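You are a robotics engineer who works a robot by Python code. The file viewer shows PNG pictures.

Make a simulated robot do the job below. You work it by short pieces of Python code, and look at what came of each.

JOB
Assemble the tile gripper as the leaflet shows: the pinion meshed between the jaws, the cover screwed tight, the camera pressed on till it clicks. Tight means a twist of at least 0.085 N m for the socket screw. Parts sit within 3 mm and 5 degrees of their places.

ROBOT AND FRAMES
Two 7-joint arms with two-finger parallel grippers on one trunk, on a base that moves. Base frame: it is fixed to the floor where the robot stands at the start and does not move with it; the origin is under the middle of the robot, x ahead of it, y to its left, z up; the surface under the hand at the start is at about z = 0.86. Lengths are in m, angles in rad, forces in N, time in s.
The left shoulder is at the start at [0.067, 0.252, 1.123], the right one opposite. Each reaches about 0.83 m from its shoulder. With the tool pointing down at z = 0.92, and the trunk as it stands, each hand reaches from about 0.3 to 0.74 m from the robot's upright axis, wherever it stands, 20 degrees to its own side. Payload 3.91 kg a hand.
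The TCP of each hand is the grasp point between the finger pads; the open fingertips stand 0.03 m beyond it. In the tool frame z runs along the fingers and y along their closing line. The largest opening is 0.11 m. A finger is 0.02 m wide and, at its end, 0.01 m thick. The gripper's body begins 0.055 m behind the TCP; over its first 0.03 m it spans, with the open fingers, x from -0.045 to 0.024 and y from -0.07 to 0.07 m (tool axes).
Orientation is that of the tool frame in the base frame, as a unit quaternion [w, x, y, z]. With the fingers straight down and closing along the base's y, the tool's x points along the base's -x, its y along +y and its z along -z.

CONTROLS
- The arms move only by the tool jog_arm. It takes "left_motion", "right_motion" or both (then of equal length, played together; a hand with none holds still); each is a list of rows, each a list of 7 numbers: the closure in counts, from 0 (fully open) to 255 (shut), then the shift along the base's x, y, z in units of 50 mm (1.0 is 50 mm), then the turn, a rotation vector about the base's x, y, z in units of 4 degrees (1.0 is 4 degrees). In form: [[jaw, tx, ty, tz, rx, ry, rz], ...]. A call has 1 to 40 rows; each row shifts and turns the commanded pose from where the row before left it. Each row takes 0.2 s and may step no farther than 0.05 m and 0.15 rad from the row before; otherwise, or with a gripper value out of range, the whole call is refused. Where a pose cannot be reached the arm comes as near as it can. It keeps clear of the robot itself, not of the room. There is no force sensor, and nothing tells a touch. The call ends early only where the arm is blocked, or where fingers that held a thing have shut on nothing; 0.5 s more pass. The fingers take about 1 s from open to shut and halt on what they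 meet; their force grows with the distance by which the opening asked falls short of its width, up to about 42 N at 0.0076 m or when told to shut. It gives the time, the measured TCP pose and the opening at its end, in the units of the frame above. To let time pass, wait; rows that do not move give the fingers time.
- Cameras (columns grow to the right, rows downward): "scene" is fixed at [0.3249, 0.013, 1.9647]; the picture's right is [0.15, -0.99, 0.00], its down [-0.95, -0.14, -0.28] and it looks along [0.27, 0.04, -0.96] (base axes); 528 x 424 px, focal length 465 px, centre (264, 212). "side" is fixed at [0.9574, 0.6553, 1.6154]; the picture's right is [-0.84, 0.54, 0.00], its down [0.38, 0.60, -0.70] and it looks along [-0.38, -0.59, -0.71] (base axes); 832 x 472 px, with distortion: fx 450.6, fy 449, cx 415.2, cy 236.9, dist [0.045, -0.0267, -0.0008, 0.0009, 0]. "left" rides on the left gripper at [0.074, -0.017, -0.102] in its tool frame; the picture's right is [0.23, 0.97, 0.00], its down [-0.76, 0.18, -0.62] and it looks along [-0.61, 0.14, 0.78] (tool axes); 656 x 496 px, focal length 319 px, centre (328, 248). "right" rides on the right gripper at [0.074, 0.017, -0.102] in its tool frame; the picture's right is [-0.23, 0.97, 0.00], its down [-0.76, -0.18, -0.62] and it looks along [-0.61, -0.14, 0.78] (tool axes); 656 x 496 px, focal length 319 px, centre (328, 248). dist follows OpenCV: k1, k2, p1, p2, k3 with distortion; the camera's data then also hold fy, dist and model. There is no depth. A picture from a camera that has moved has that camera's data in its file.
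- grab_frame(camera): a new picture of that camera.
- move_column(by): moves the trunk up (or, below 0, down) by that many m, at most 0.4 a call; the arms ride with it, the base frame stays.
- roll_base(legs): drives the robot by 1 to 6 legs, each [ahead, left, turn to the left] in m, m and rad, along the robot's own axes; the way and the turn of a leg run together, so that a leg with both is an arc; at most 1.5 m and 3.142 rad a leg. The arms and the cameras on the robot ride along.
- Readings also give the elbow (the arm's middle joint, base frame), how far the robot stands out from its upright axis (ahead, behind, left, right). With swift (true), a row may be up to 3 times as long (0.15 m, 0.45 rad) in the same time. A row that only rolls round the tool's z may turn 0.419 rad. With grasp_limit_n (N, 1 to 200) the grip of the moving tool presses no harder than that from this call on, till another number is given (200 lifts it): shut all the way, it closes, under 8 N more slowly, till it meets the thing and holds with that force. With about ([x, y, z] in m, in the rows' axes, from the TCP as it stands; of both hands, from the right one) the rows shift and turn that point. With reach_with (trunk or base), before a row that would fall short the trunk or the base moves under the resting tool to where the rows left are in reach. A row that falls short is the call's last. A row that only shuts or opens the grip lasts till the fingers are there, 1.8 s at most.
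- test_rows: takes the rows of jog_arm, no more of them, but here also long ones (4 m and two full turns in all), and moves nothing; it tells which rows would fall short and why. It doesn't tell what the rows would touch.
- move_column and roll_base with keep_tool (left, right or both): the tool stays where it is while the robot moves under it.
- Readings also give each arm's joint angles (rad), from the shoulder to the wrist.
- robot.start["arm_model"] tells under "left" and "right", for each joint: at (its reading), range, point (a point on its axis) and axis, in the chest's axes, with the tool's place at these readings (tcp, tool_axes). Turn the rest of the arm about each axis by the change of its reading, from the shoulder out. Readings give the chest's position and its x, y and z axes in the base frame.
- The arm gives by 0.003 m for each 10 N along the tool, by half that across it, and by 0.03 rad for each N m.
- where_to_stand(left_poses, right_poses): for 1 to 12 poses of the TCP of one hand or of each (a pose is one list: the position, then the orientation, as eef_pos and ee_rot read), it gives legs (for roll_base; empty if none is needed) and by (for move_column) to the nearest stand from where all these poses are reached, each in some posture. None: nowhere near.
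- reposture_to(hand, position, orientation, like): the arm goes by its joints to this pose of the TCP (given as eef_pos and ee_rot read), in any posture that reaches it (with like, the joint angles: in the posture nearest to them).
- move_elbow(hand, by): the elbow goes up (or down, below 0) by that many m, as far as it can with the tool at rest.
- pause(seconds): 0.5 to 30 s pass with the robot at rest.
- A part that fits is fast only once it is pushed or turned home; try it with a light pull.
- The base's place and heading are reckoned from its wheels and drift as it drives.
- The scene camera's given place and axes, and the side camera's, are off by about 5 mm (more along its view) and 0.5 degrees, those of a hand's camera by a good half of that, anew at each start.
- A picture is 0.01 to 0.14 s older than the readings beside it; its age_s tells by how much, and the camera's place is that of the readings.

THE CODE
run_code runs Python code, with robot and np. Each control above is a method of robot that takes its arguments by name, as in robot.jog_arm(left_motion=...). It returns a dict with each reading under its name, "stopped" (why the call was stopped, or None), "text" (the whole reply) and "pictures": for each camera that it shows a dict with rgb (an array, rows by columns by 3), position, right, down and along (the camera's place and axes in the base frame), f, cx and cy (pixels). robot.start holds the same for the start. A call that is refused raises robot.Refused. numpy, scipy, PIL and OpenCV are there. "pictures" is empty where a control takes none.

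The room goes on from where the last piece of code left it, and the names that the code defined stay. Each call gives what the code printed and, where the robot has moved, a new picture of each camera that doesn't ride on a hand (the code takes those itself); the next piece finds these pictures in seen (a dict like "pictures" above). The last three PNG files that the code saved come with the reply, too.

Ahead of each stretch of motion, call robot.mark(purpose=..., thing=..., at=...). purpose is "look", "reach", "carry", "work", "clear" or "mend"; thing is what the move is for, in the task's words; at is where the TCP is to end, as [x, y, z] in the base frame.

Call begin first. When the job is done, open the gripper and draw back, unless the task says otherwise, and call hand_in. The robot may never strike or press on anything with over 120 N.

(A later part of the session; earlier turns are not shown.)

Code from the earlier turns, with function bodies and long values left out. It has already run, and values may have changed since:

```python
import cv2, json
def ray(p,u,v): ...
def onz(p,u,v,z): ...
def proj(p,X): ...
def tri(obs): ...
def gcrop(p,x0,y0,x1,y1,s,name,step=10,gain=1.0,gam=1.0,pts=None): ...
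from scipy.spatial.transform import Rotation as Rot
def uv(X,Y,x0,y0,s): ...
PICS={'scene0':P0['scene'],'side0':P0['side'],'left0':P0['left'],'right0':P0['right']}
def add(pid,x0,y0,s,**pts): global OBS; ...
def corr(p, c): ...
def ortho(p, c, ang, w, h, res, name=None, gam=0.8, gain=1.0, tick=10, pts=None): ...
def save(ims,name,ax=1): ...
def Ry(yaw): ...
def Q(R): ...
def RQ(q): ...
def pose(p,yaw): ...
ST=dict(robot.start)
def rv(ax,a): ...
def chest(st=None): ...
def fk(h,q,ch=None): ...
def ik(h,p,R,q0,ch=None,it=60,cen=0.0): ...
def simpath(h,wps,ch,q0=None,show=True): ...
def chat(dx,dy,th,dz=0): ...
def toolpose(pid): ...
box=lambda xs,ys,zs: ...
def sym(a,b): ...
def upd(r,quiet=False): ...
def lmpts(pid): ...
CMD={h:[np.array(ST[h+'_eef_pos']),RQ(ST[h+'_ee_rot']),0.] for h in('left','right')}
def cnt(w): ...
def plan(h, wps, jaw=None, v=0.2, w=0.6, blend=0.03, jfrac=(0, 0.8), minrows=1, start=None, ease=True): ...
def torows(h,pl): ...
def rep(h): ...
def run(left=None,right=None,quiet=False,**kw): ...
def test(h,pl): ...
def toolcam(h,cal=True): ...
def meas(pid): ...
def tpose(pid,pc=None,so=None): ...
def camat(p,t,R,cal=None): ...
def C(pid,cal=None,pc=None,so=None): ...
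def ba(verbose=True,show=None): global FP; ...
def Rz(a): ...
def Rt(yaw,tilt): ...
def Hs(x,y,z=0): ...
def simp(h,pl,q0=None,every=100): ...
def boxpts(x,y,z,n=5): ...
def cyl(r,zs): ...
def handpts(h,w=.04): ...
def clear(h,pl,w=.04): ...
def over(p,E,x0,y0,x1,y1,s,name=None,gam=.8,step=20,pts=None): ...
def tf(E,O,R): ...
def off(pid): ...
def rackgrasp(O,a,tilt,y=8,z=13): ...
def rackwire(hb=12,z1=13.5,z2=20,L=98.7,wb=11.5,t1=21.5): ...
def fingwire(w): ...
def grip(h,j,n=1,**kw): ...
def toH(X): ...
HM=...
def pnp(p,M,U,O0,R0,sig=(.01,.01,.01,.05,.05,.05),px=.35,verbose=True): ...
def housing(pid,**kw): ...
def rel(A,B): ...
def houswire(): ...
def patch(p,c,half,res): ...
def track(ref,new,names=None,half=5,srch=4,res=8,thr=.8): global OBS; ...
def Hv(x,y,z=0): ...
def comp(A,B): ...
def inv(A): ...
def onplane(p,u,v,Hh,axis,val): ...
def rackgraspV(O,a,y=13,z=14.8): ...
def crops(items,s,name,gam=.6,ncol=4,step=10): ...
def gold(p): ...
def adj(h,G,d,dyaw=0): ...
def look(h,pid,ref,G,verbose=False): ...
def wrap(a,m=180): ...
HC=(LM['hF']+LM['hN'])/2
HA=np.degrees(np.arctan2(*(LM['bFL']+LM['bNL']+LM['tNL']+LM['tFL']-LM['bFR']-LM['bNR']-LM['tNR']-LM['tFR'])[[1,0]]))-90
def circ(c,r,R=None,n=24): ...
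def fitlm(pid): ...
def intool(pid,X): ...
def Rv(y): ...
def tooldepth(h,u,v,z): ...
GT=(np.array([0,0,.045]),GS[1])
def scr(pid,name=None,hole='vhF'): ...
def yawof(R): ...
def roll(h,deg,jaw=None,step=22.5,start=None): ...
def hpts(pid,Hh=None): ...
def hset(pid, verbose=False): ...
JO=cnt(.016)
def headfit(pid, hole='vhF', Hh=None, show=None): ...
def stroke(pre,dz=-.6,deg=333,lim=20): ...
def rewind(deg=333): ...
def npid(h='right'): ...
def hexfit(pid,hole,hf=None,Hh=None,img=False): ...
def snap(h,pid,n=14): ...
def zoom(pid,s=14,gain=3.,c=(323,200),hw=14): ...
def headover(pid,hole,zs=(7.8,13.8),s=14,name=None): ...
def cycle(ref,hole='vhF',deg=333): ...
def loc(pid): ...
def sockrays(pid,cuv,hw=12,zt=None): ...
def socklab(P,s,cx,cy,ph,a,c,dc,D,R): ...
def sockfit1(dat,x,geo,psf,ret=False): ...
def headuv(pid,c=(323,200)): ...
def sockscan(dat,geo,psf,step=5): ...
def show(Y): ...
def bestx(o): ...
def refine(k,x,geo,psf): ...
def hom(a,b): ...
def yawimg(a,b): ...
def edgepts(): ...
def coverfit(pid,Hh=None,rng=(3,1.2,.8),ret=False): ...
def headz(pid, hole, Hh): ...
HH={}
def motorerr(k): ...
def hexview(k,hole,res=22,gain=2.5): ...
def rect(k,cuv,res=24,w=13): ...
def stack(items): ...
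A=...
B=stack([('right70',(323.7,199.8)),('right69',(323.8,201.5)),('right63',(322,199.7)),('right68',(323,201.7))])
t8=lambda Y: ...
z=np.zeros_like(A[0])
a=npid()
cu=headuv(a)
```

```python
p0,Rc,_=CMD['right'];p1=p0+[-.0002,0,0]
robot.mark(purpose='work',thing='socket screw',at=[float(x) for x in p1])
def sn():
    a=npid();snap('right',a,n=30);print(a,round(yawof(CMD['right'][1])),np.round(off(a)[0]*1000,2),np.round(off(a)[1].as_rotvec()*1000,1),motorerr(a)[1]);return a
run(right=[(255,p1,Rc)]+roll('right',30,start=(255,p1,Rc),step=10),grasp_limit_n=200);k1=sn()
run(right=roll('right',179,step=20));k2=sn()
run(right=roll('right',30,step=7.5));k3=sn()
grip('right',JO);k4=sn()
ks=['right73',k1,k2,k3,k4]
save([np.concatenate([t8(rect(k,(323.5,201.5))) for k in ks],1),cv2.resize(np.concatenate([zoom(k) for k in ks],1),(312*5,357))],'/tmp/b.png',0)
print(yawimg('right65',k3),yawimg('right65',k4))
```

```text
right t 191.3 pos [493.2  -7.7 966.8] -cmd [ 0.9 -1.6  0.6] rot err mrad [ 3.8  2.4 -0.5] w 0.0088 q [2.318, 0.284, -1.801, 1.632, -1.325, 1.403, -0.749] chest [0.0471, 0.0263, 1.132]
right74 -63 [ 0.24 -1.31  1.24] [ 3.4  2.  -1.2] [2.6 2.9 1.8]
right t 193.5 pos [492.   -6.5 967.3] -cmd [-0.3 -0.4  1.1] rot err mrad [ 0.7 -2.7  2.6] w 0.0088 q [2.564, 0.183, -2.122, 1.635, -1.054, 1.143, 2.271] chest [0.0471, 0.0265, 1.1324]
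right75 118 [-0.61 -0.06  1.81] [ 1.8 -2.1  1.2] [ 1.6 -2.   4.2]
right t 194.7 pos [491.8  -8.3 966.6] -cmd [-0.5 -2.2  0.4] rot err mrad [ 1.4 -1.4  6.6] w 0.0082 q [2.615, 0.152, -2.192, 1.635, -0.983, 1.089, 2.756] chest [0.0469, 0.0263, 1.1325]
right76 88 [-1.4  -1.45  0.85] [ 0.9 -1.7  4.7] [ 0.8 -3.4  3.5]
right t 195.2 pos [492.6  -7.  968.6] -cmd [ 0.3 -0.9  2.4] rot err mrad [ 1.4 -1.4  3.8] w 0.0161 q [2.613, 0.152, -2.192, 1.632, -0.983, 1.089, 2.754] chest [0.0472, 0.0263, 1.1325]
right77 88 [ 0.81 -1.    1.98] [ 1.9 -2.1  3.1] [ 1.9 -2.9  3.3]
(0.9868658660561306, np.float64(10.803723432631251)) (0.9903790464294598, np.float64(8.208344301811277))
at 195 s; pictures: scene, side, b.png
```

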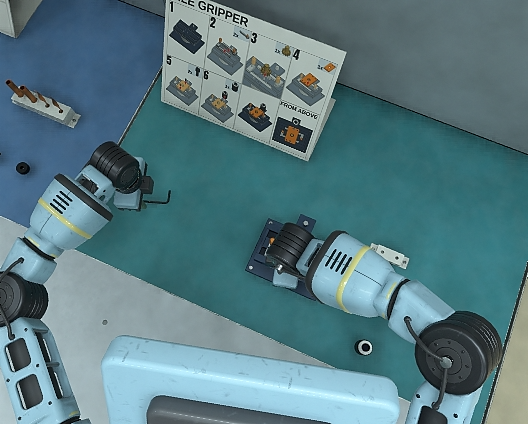

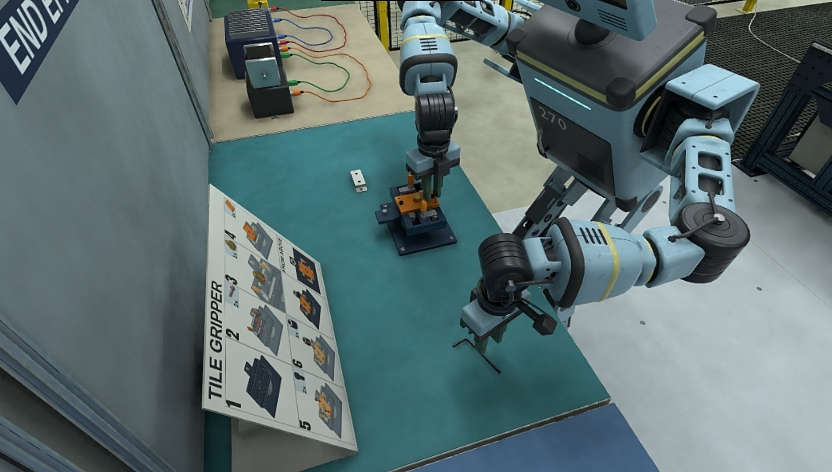

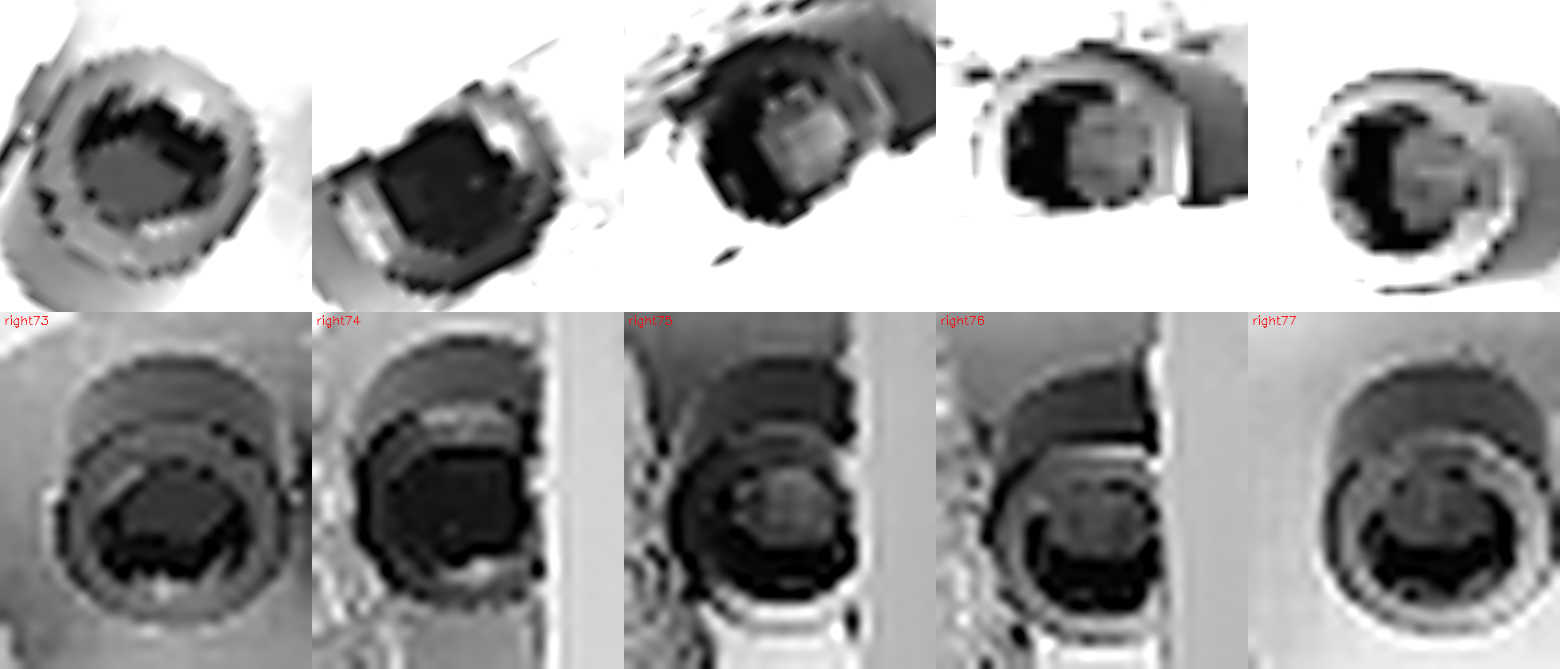

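```python
def raw(k,c=(323,201),s=13,hw=11):
    Y=PICS[k]['f32'][c[1]-hw:c[1]+hw,c[0]-hw:c[0]+hw+1]@[.299,.587,.114];f=np.median(Y[hw-3:hw,hw-2:hw+3])
    o=np.clip(255*(Y/(4*max(f,1.5)))**.6,0,255).astype(np.uint8);o=np.stack([np.kron(o,np.ones((s,s),np.uint8))]*3,2).copy();cv2.putText(o,k+' %d'%yawof(PICS[k]['cmd'][1]),(5,15),0,.5,(255,0,0),2);return o
cs={'right65':(328,200),'right72':(324,204),'right77':(326,202)}
ks=['right%d'%i for i in range(63,78)]
save([np.concatenate([raw(k,cs.get(k,(323,201))) for k in ks[i:i+5]],1) for i in (0,5,10)],'/tmp/b.png',0)
gcrop(PICS['sceneK'],160,50,250,130,12,'/tmp/a.png',step=20,gam=1)
print([k for k in PICS if not k.startswith('right')])
```

```text
['scene0', 'side0', 'left0', 'left1', 'left2', 'side1', 'left2b', 'left3', 'left4', 'left5', 'side2', 'left6', 'left7', 'left8', 'left9', 'left10', 'left11', 'left12', 'sceneK', 'sideK', 'left13']
at 195 s; pictures: b.png, a.png
```

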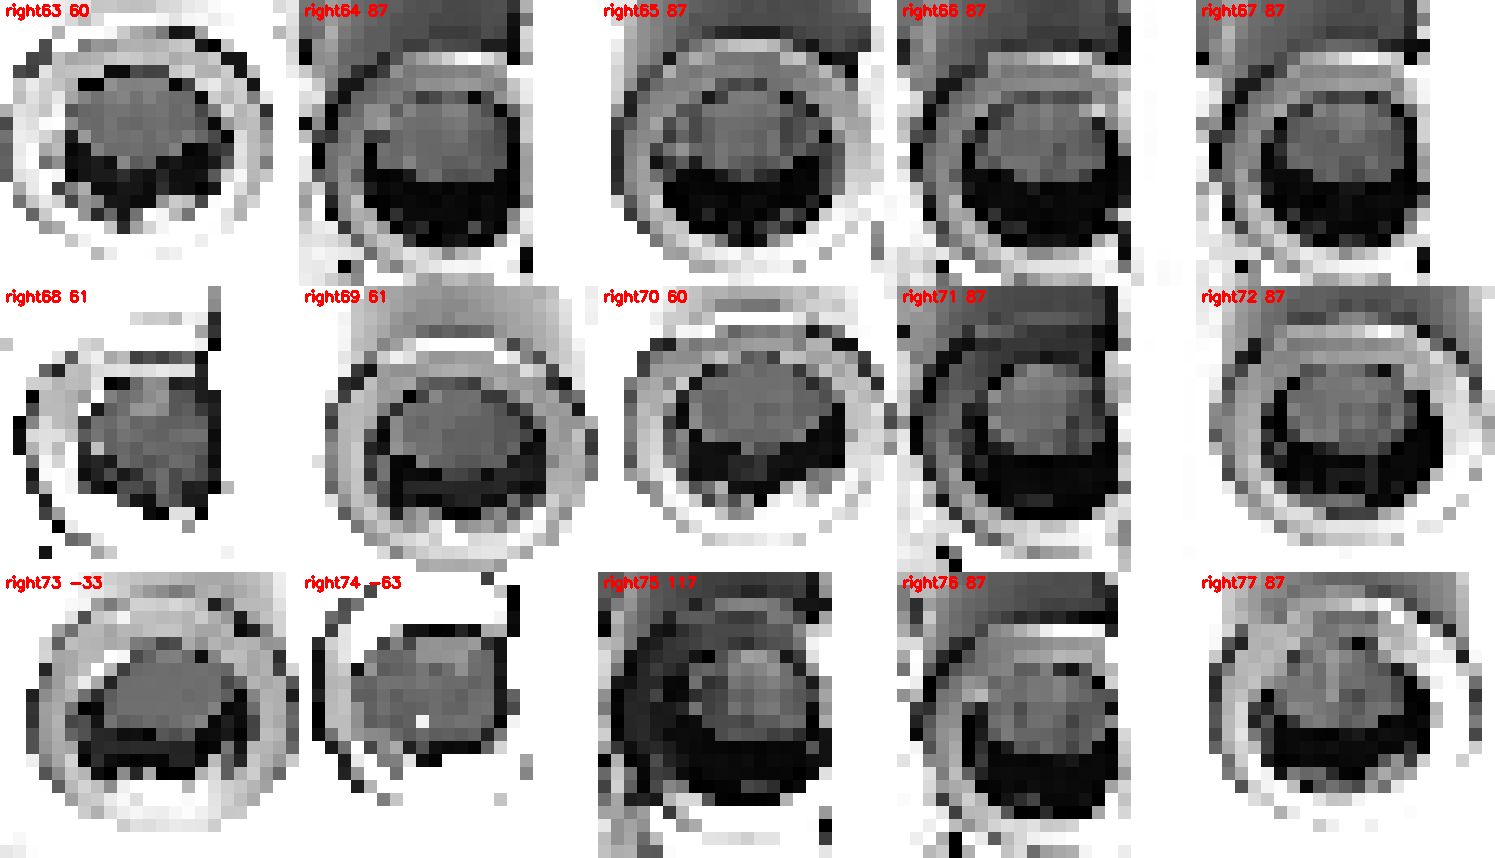

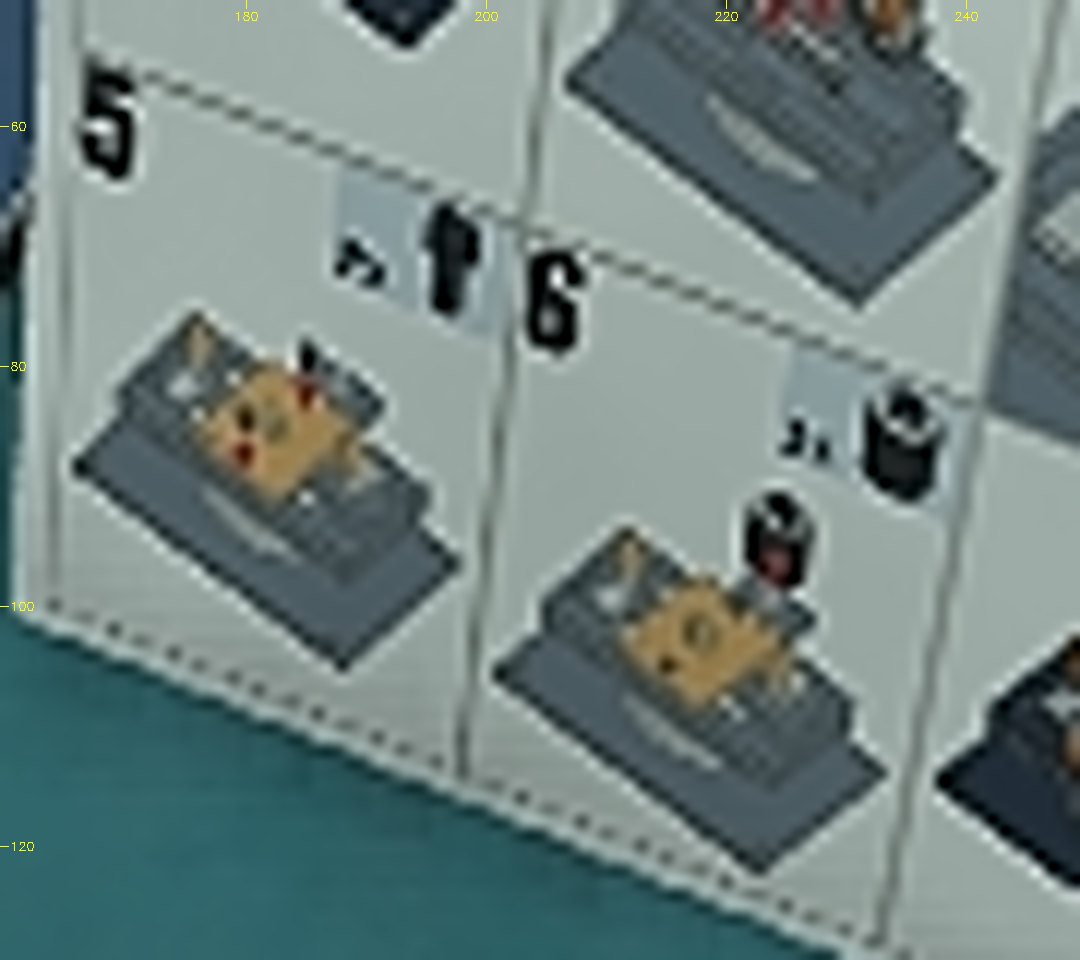

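```python
p0,Rc,j=CMD['right'];NEARC=p0.copy()
print(PICS['right46']['cmd'][0],PICS['right46']['st']['right_eef_pos'],PICS['right50']['st']['right_eef_pos'])
pF=p0+Hv(0,75.5,0)
up=np.array([0,0,.02])
path=[p0+up*.35,p0+up*.8,p0+up+(pF-p0)*.03]+[p0+up+(pF-p0)*s for s in np.linspace(.1,.92,11)]+[pF+up*.85,pF+up*.6,pF+up*.45]
ang=np.cumsum([0,10,20]+[22]*11+[22,17,8]);print(ang[-1],len(ang),len(path))
pl=[(j,p,Rz(a)*Rc) for p,a in zip(path,ang)]
r=test('right',pl);simp('right',pl,every=6)
if 'every row' in r['text']:
    robot.mark(purpose='reach',thing='socket screw (far)',at=[float(x) for x in pF])
    run(right=pl,swift=True)
    a=npid();Hh,e=look('right',a,'right46',GT);print(a)
    gcrop(PICS[a],200,60,560,290,4,'/tmp/a.png',step=20,gam=.6)
```

```text
[ 0.56593934 -0.02596835  0.96866041] [0.5656, -0.0259, 0.9697] [0.5656, -0.0248, 0.9677]
319 17 17
17 every row is in reach
5 [ 0.511 -0.011  0.986] [ 2.46  0.24 -1.96  1.55 -1.16  1.31  1.11] 0.0 elbow [ 0.37 -0.28  1.24] wrist [ 0.511 -0.011  1.176]
11 [ 0.547 -0.021  0.986] [ 2.29  0.26 -1.75  1.41 -1.33  1.49 -1.26] 0.0 elbow [ 0.39 -0.28  1.19] wrist [ 0.547 -0.021  1.176]
16 [ 0.565 -0.026  0.975] [ 2.2   0.25 -1.66  1.33 -1.43  1.55 -2.89] 0.0 elbow [ 0.39 -0.28  1.17] wrist [ 0.565 -0.026  1.165]
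right t 199.0 pos [566.2 -26.8 976.7] -cmd [ 1.1 -0.7  1.5] rot err mrad [ 0.8 -1.8  5. ] w 0.0161 q [2.194, 0.25, -1.665, 1.325, -1.426, 1.545, -2.904] chest [0.0455, 0.026, 1.1352]
track {'vdF': 0.94, 'vhN': 0.49, 'vdN': 0.87, 'vFR': 0.88, 'vNL': 0.83, 'iFR': 0.97, 'iFL': 0.96, 'tabR': 0.99}
(array([ 0.28, 38.23,  1.57]), array([ 6.000e-02,  2.000e-02, -2.747e+01]))
right78
at 199 s; pictures: scene, side, a.png
```

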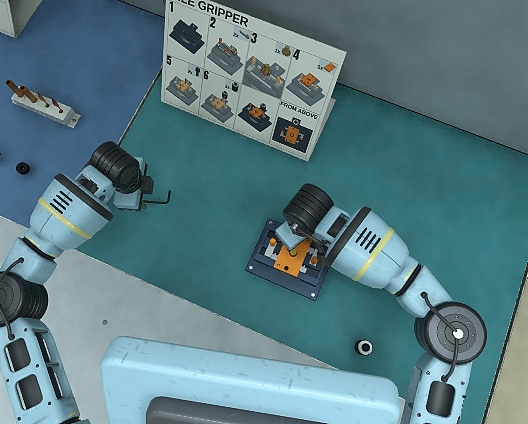

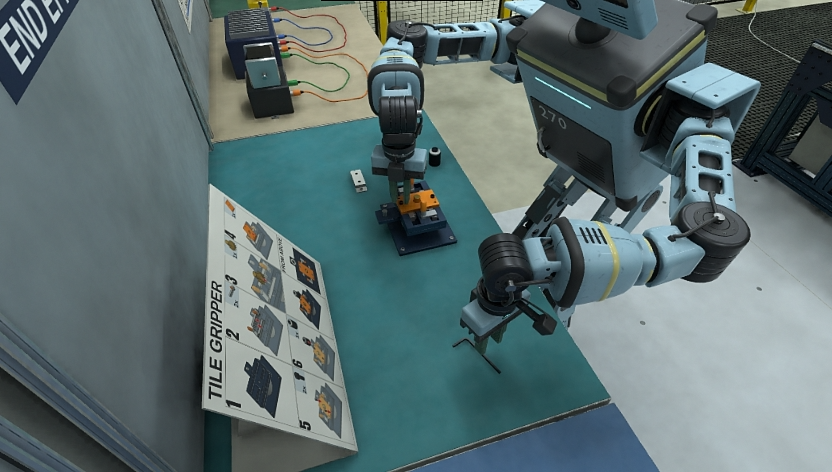

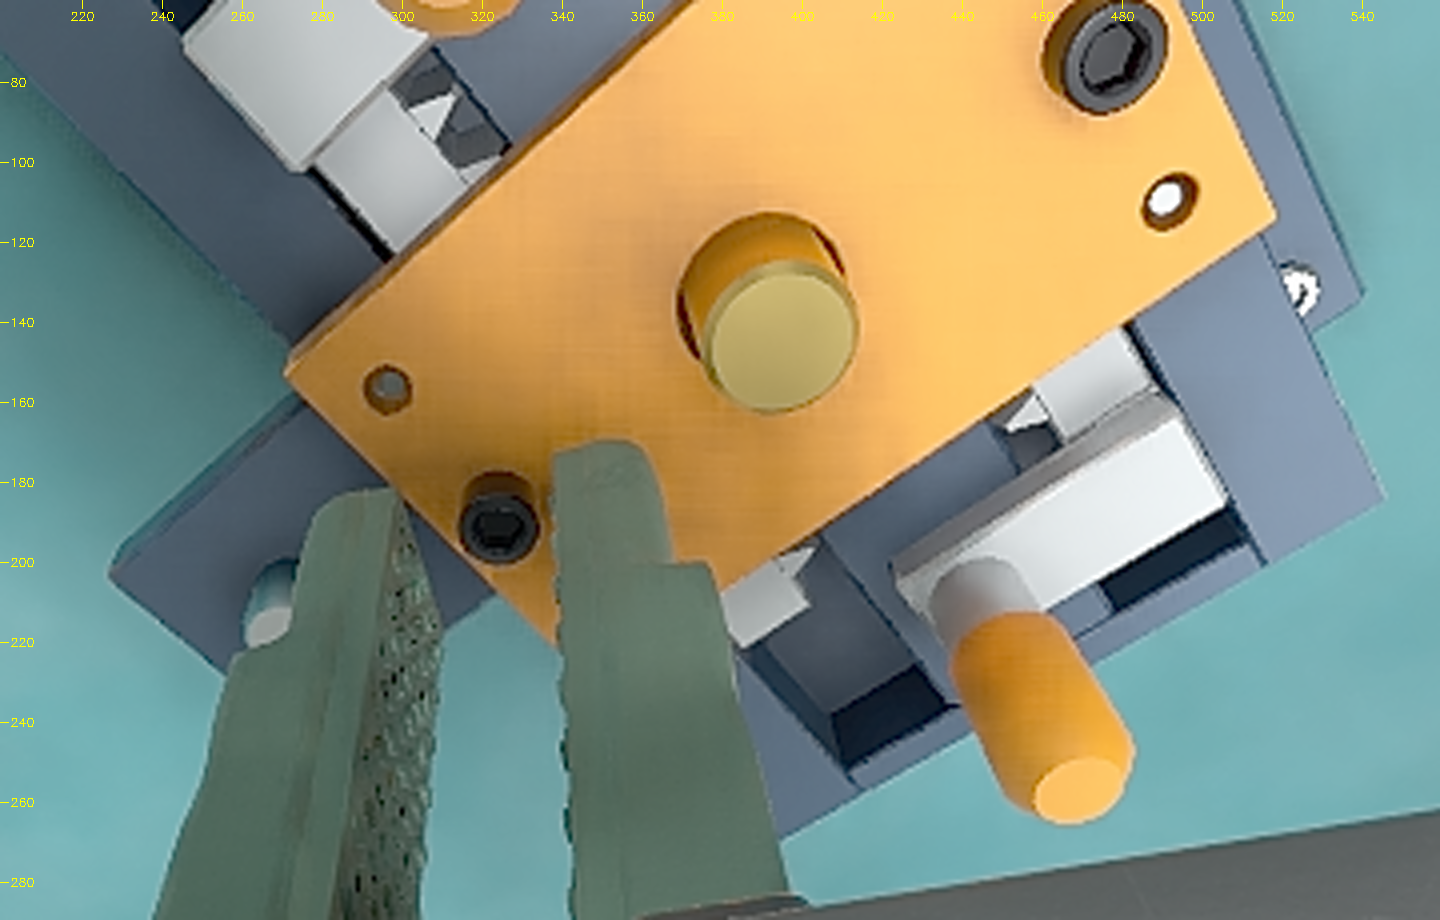

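```python
HH['right78']=Hh
p1,Rc=adj('right',GT,(0,-.3,-7.3));j=CMD['right'][2];p0=CMD['right'][0];FARC=p1.copy()
robot.mark(purpose='work',thing='socket screw (far)',at=[float(x) for x in p1])
run(right=[(j,p0*.4+p1*.6,Rc),(j,p1,Rc),(255,p1,Rc)],grasp_limit_n=20);k0=sn()
zact=tpose(k0)[0][2];p2=p1.copy();p2[2]=ST['right_eef_pos'][2]+.0033
R1=Rc*Rot.from_euler('z',6,degrees=True)
run(right=[(255,p2,R1)]+roll('right',84,start=(255,p2,R1),step=21));k1=sn()
run(right=roll('right',90,step=22.5));k2=sn()
save([np.concatenate([raw('right78',(324,191))]+[raw(k) for k in (k0,k1,k2)],1)],'/tmp/b.png',0)
save([np.concatenate([hexview('right78','vhN',gain=1.2),hexview('right78','vhF')],1)],'/tmp/a.png',0)
```

```text
right t 200.5 pos [565.9 -25.8 969.5] -cmd [1.1 0.2 1.6] rot err mrad [-0.2 -4.5  0.5] w 0.0089 q [2.185, 0.25, -1.67, 1.328, -1.435, 1.536, -2.897] chest [0.0454, 0.026, 1.1352]
right79 47 [0.56 0.01 1.81] [-0.2 -3.  -0.3] [-0.7 -2.8  1.2]
right t 202.0 pos [566.1 -26.2 969.3] -cmd [ 1.3 -0.2 -3.5] rot err mrad [-2.3  5.2  3.2] w 0.0088 q [2.26, 0.243, -1.768, 1.33, -1.344, 1.478, -1.34] chest [0.0488, 0.0268, 1.1332]
right80 -43 [ 1.55 -0.99 -2.72] [-1.9  5.3  2.4] [-1.1  3.8  2.3]
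STOPPED: stopped in row 4 (right hand): the held thing left the tool; the commanded pose is now the measured one
t: 203.3
left_eef_pos: [0.614, 0.3538, 0.929]
left_ee_rot: [0.001, 0.681, 0.732, 0.001]
left_gripper_width: 0.0289
left_joint angles: [2.011, 0.738, -1.506, 1.251, 1.525, -1.59, -0.984]
left_elbow: [0.33, 0.48, 1.1126]
right_eef_pos: [0.5651, -0.0263, 0.9748]
right_ee_rot: [-0.002, 0.916, 0.401, 0.002]
right_gripper_width: 0.0
right_joint angles: [2.325, 0.229, -1.866, 1.33, -1.257, 1.41, 0.211]
right_elbow: [0.382, -0.2725, 1.2052]
right joints allow a turn about the tool's z of: [3.142, -3.142]
trunk travel left (down, up): [-0.388, 0.126]
robot x, y, heading: [0.0011, 0.0257, -0.006]
stands out: [0.673, 0.295, 0.521, 0.374]
chest position: [0.0474, 0.0267, 1.1324]
chest axes: [[0.8839, -0.0031, -0.4676], [0.0035, 1.0, 0.0001], [0.4676, -0.0017, 0.8839]]
stopped in row 4 (right hand): the held thing left the tool; the commanded pose is now the measured one
right t 203.3 pos [565.1 -26.3 974.8] -cmd [ 0.3 -0.3  2. ] rot err mrad [ 5.3 -2.1  5. ] w 0.0 q [2.325, 0.229, -1.866, 1.33, -1.257, 1.41, 0.211] chest [0.0474, 0.0267, 1.1324]
right81 -133 [0.43 0.33 1.87] [ 5.2 -1.4  3.4] [ 5.1 -0.9  2.6]
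at 203 s; pictures: scene, side, b.png, a.png
```

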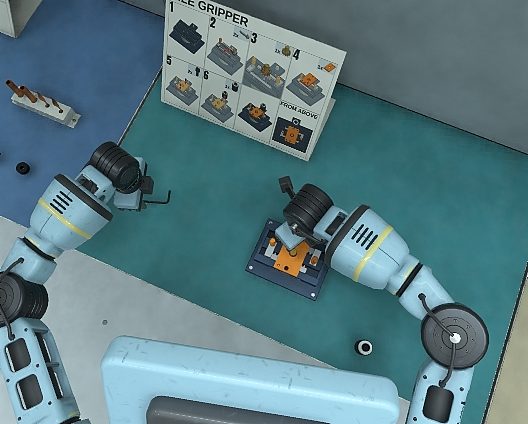

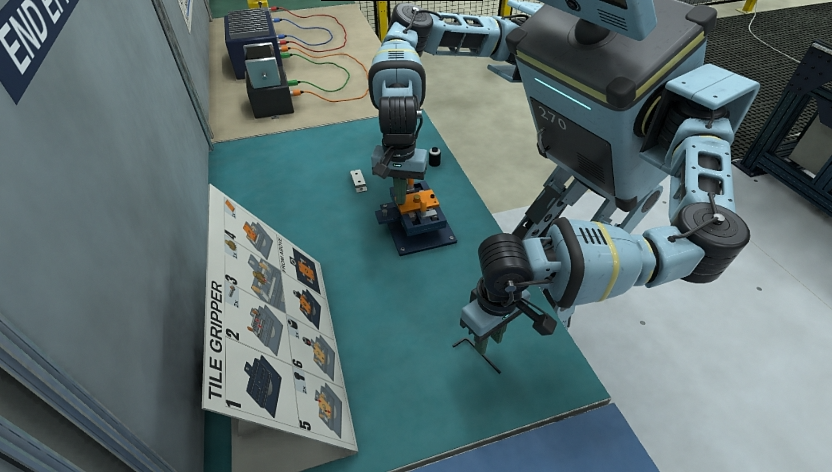

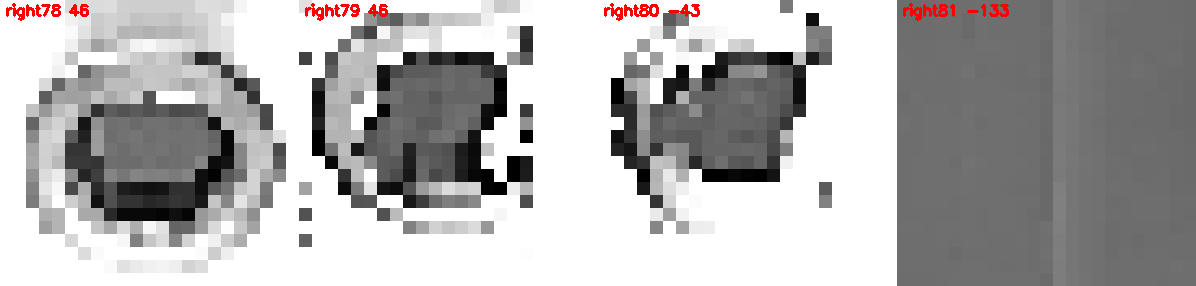

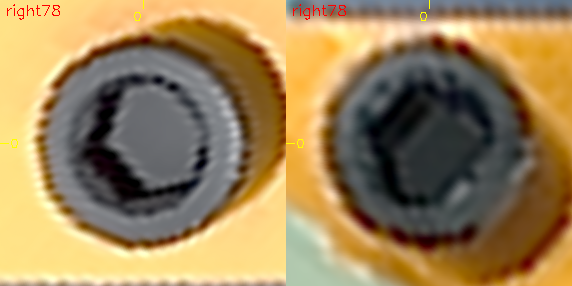

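```python
CMD['right']=[np.array(ST['right_eef_pos']),meas('right81')[1],255.]
p0,Rm,_=CMD['right'];Rc=Ry(-133)
p1=np.array([FARC[0],FARC[1],.9675])
robot.mark(purpose='work',thing='socket screw (far)',at=[float(x) for x in p1])
run(right=[(JO,p0,Rm)]+roll('right',-143,start=(JO,p0,Rm),step=23.9)+[(JO,(p0+p1)/2,Ry(17)),(JO,p1,Ry(20))])
a=npid();Hh,e=look('right',a,'right78',GT);print(a,headfit(a,'vhF',Hh));HH[a]=Hh
gcrop(PICS[a],200,60,560,290,4,'/tmp/a.png',step=20,gam=.6)
save([np.concatenate([hexview(a,'vhN',gain=1.2),hexview(a,'vhF')],1)],'/tmp/b.png',0)
```

```text
right t 205.8 pos [565.  -24.9 967.8] -cmd [0.2 1.1 0.3] rot err mrad [ 4.3 -1.3  2.6] w 0.0159 q [2.203, 0.248, -1.7, 1.33, -1.41, 1.513, -2.428] chest [0.0468, 0.0258, 1.1338]
track {'vdF': 0.87, 'vdN': 0.93, 'vFR': 0.67, 'iFR': 0.95, 'iFL': 0.98, 'tabR': 0.48}
(array([-0.74, 37.44, -6.38]), array([-5.00e-02,  1.60e-01, -5.46e+01]))
right82 [ 0.7 13.4 -0. ]
at 206 s; pictures: scene, side, a.png, b.png
```

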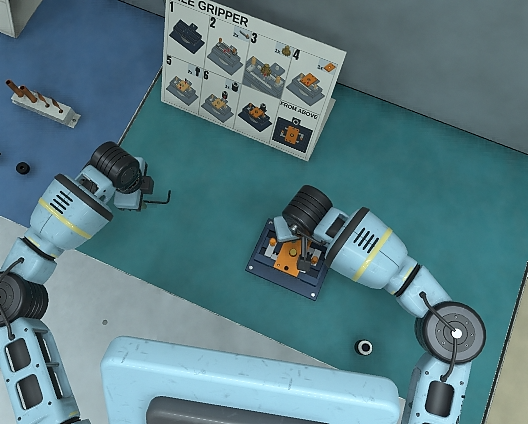

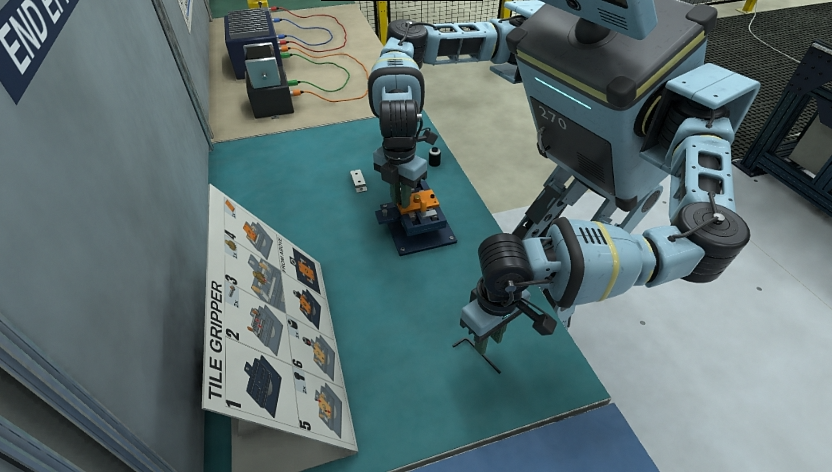

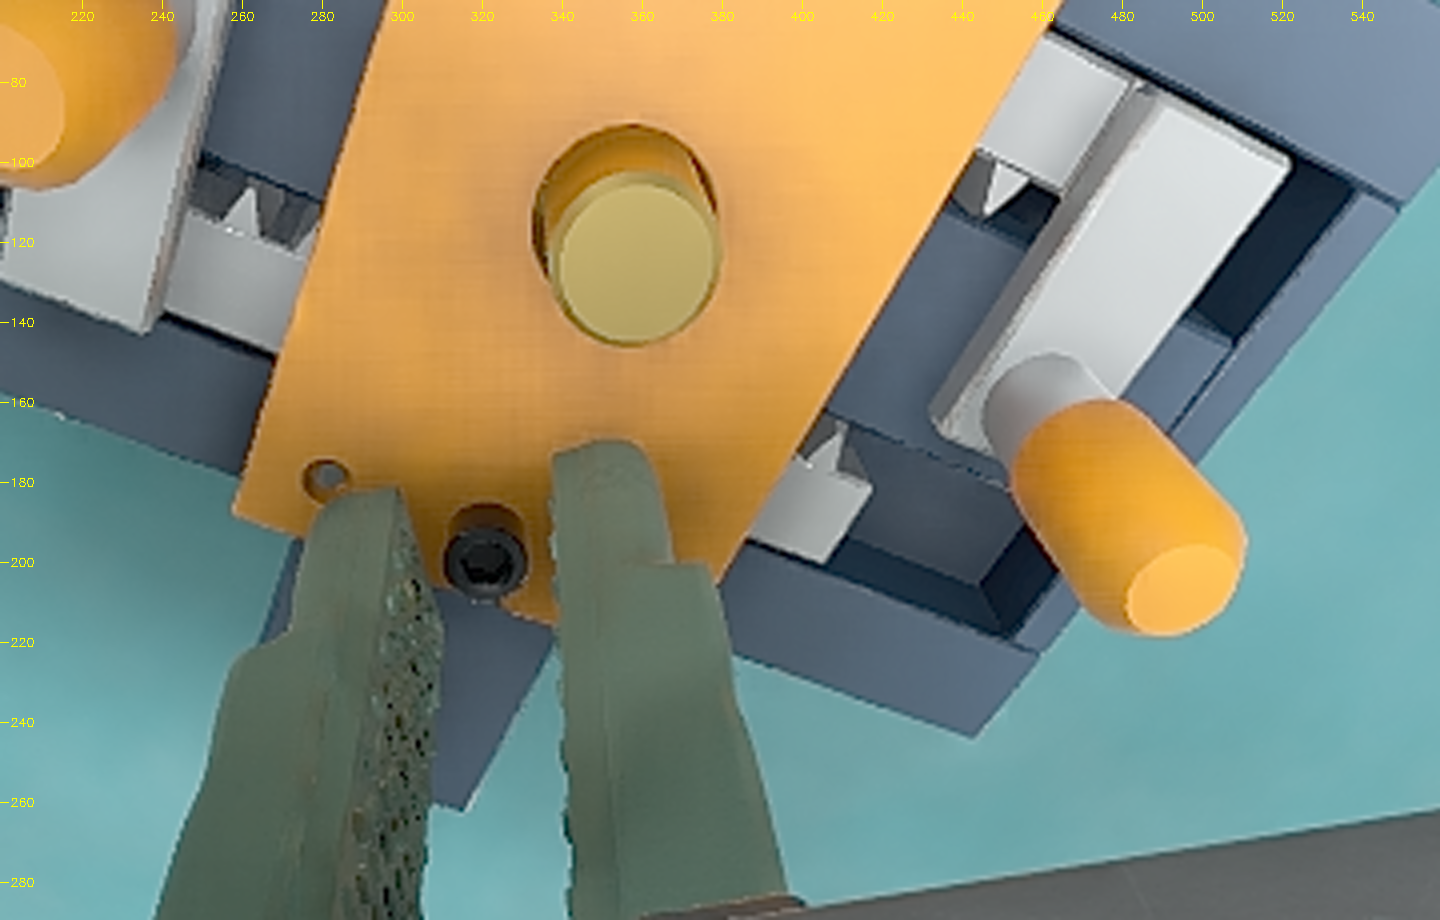

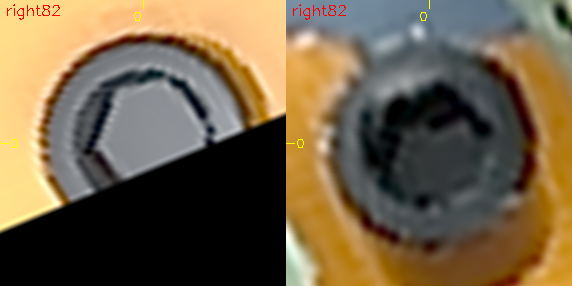

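```python
p1,Rc=adj('right',GT,(.5,.2,-.3));j=CMD['right'][2]
robot.mark(purpose='work',thing='socket screw (far)',at=[float(x) for x in p1])
run(right=[(j,p1,Rc),(255,p1,Rc)]+roll('right',200,start=(255,p1,Rc),step=20),grasp_limit_n=200);k0=sn()
p2=p1.copy();p2[2]=tpose(k0)[0][2]+.0015;R1=CMD['right'][1]*Rot.from_euler('z',6,degrees=True)
run(right=[(255,p2,R1)]+roll('right',24,start=(255,p2,R1),step=12));k1=sn()
run(right=roll('right',30,step=15));k2=sn()
save([np.concatenate([raw('right82',(321,200))]+[raw(k) for k in (k0,k1,k2)],1)],'/tmp/b.png',0)
crops([(PICS[k],283,160,80,80) for k in (k0,k1,k2)],6,'/tmp/a.png',ncol=3,step=20)
```

```text
right t 208.9 pos [565.5 -25.8 966.9] -cmd [ 0.6  0.7 -0.3] rot err mrad [-2. -0.  4.] w 0.0084 q [2.347, 0.213, -1.929, 1.326, -1.218, 1.368, 1.021] chest [0.0462, 0.0259, 1.1334]
right83 -180 [ 0.42 -0.09  0.34] [-1.8  0.7  2.5] [-1.9  0.3  0.6]
right t 209.9 pos [565.4 -25.9 967.1] -cmd [ 0.5  0.6 -1.9] rot err mrad [-0.9  4.4 -0.3] w 0.0088 q [2.372, 0.202, -1.969, 1.325, -1.178, 1.346, 1.534] chest [0.0464, 0.0259, 1.1334]
right84 150 [ 0.12  0.52 -1.6 ] [-0.6  3.9 -1. ] [-3.1  5.2  0.5]
right t 210.6 pos [565.1 -25.9 967.3] -cmd [ 0.2  0.6 -1.7] rot err mrad [3.7 2.5 2.7] w 0.0084 q [2.419, 0.187, -2.04, 1.33, -1.11, 1.293, 2.033] chest [0.0474, 0.0261, 1.1341]
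right85 120 [-0.86  0.63 -1.23] [3.7 2.5 2.7] [5.  2.1 3.3]
at 211 s; pictures: scene, side, b.png, a.png
```

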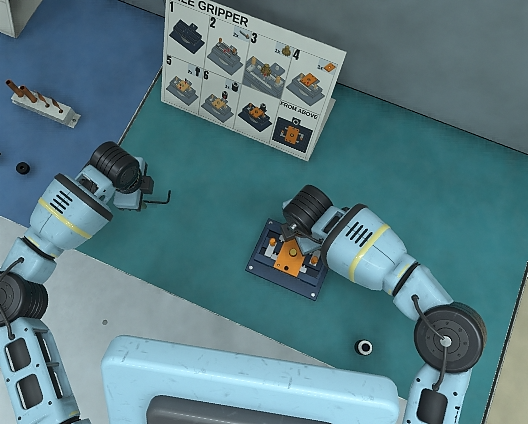

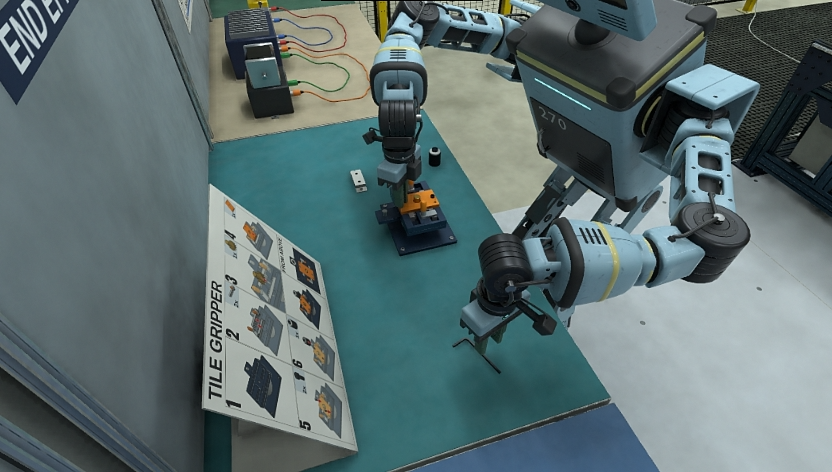

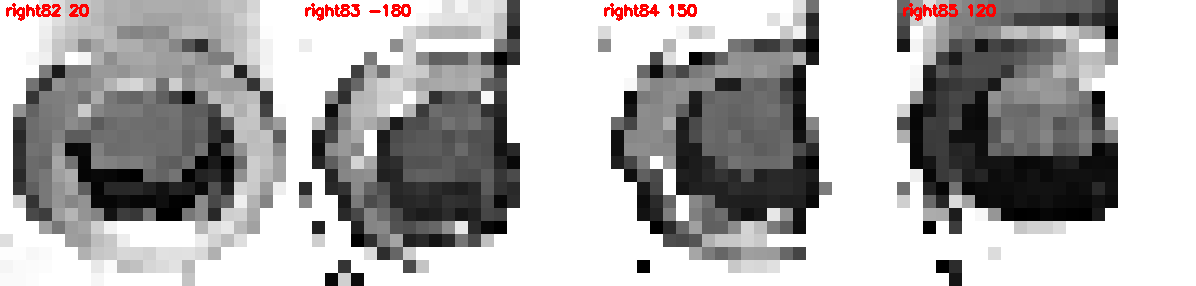

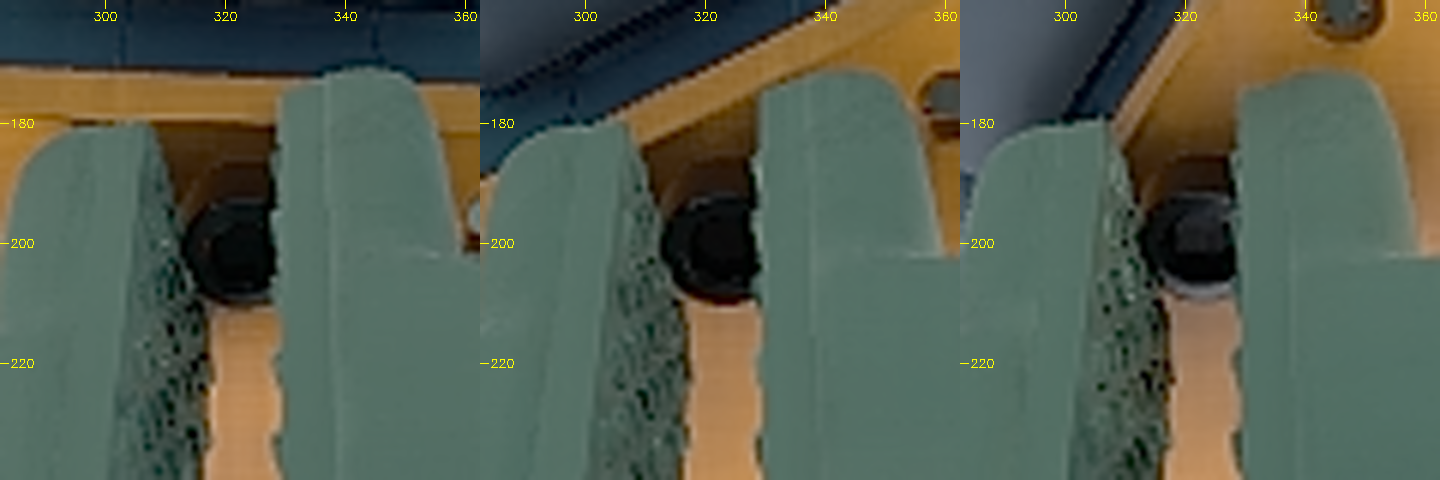

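```python
snap('scene','sceneL');snap('side','sideL')
X0=np.array([.350,-.202,.900])
for k in('sceneL','sideL'): print(k,proj(C(k),X0),proj(C(k),X0-[0,0,.039]))
u=proj(C('sceneL'),X0)[0].astype(int);w=proj(C('sideL'),X0)[0].astype(int)
E=np.concatenate([circ(X0,.015)[::4],circ(X0-[0,0,.039],.015)[::4]])
crops([(PICS['sceneL'],u[0]-20,u[1]-20,40,40,proj(C('sceneL'),E)),(PICS['sideL'],w[0]-20,w[1]-15,40,40,proj(C('sideL'),E))],18,'/tmp/a.png',ncol=2,gam=.7)
gcrop(PICS['sceneL'],200,75,320,160,11,'/tmp/b.png',step=20,gam=1)
save([np.concatenate([t8(rect(k,c)) for k,c in(('right82',(321,200)),('right83',(323,202)),('right84',(323,200.3)),('right85',(322.5,199.7)))],1)],'/tmp/c.png',0)
```

```text
sceneL [[364.68211597 348.05822045]] [[361.17057272 347.93810031]]
sideL [[434.79714941 151.16627529]] [[434.44052624 162.75179914]]
Traceback (most recent call last):
  File "code110", line 6, in <module>
    crops([(PICS['sceneL'],u[0]-20,u[1]-20,40,40,proj(C('sceneL'),E)),(PICS['sideL'],w[0]-20,w[1]-15,40,40,proj(C('sideL'),E))],18,'/tmp/a.png',ncol=2,gam=.7)
    ~~~~~^^^^^^^^^^^^^^^^^^^^^^^^^^^^^^^^^^^^^^^^^^^^^^^^^^^^^^^^^^^^^^^^^^^^^^^^^^^^^^^^^^^^^^^^^^^^^^^^^^^^^^^^^^^^^^^^^^^^^^^^^^^^^^^^^^^^^^^^^^^^^^^^^^^^^
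  File "code41", line 8, in crops
    gcrop(p,x0,y0,x0+w,y0+h,s,'/tmp/t.bmp',gam=gam,step=step,pts=rest[0] if rest else None);ims.append(np.array(Image.open('/tmp/t.bmp')))
    ~~~~~^^^^^^^^^^^^^^^^^^^^^^^^^^^^^^^^^^^^^^^^^^^^^^^^^^^^^^^^^^^^^^^^^^^^^^^^^^^^^^^^^^
  File "code3", line 35, in gcrop
    cv2.drawMarker(c,(int(round((u-x0+.5)*s-.5)),int(round((v-y0+.5)*s-.5))),(255,0,0),cv2.MARKER_CROSS,9,1)
                          ~~~~~^^^^^^^^^^^^^^^^
TypeError: type numpy.ndarray doesn't define __round__ method
at 211 s; pictures: none, as the robot has not moved
```

```python
print(proj(C('sceneL'),E).shape,circ(X0,.015).shape)
E=E.reshape(-1,3)
P1=np.reshape(proj(C('sceneL'),E),(-1,2));P2=np.reshape(proj(C('sideL'),E),(-1,2))
crops([(PICS['sceneL'],344,328,40,40,P1),(PICS['sideL'],414,136,40,40,P2)],18,'/tmp/a.png',ncol=2,gam=.7)
gcrop(PICS['sceneL'],200,75,320,160,11,'/tmp/b.png',step=20,gam=1)
save([np.concatenate([t8(rect(k,c)) for k,c in(('right82',(321,200)),('right83',(323,202)),('right84',(323,200.3)),('right85',(322.5,199.7)))],1)],'/tmp/c.png',0)
```

```text
(12, 2, 2) (24, 2, 3)
at 211 s; pictures: a.png, b.png, c.png
```

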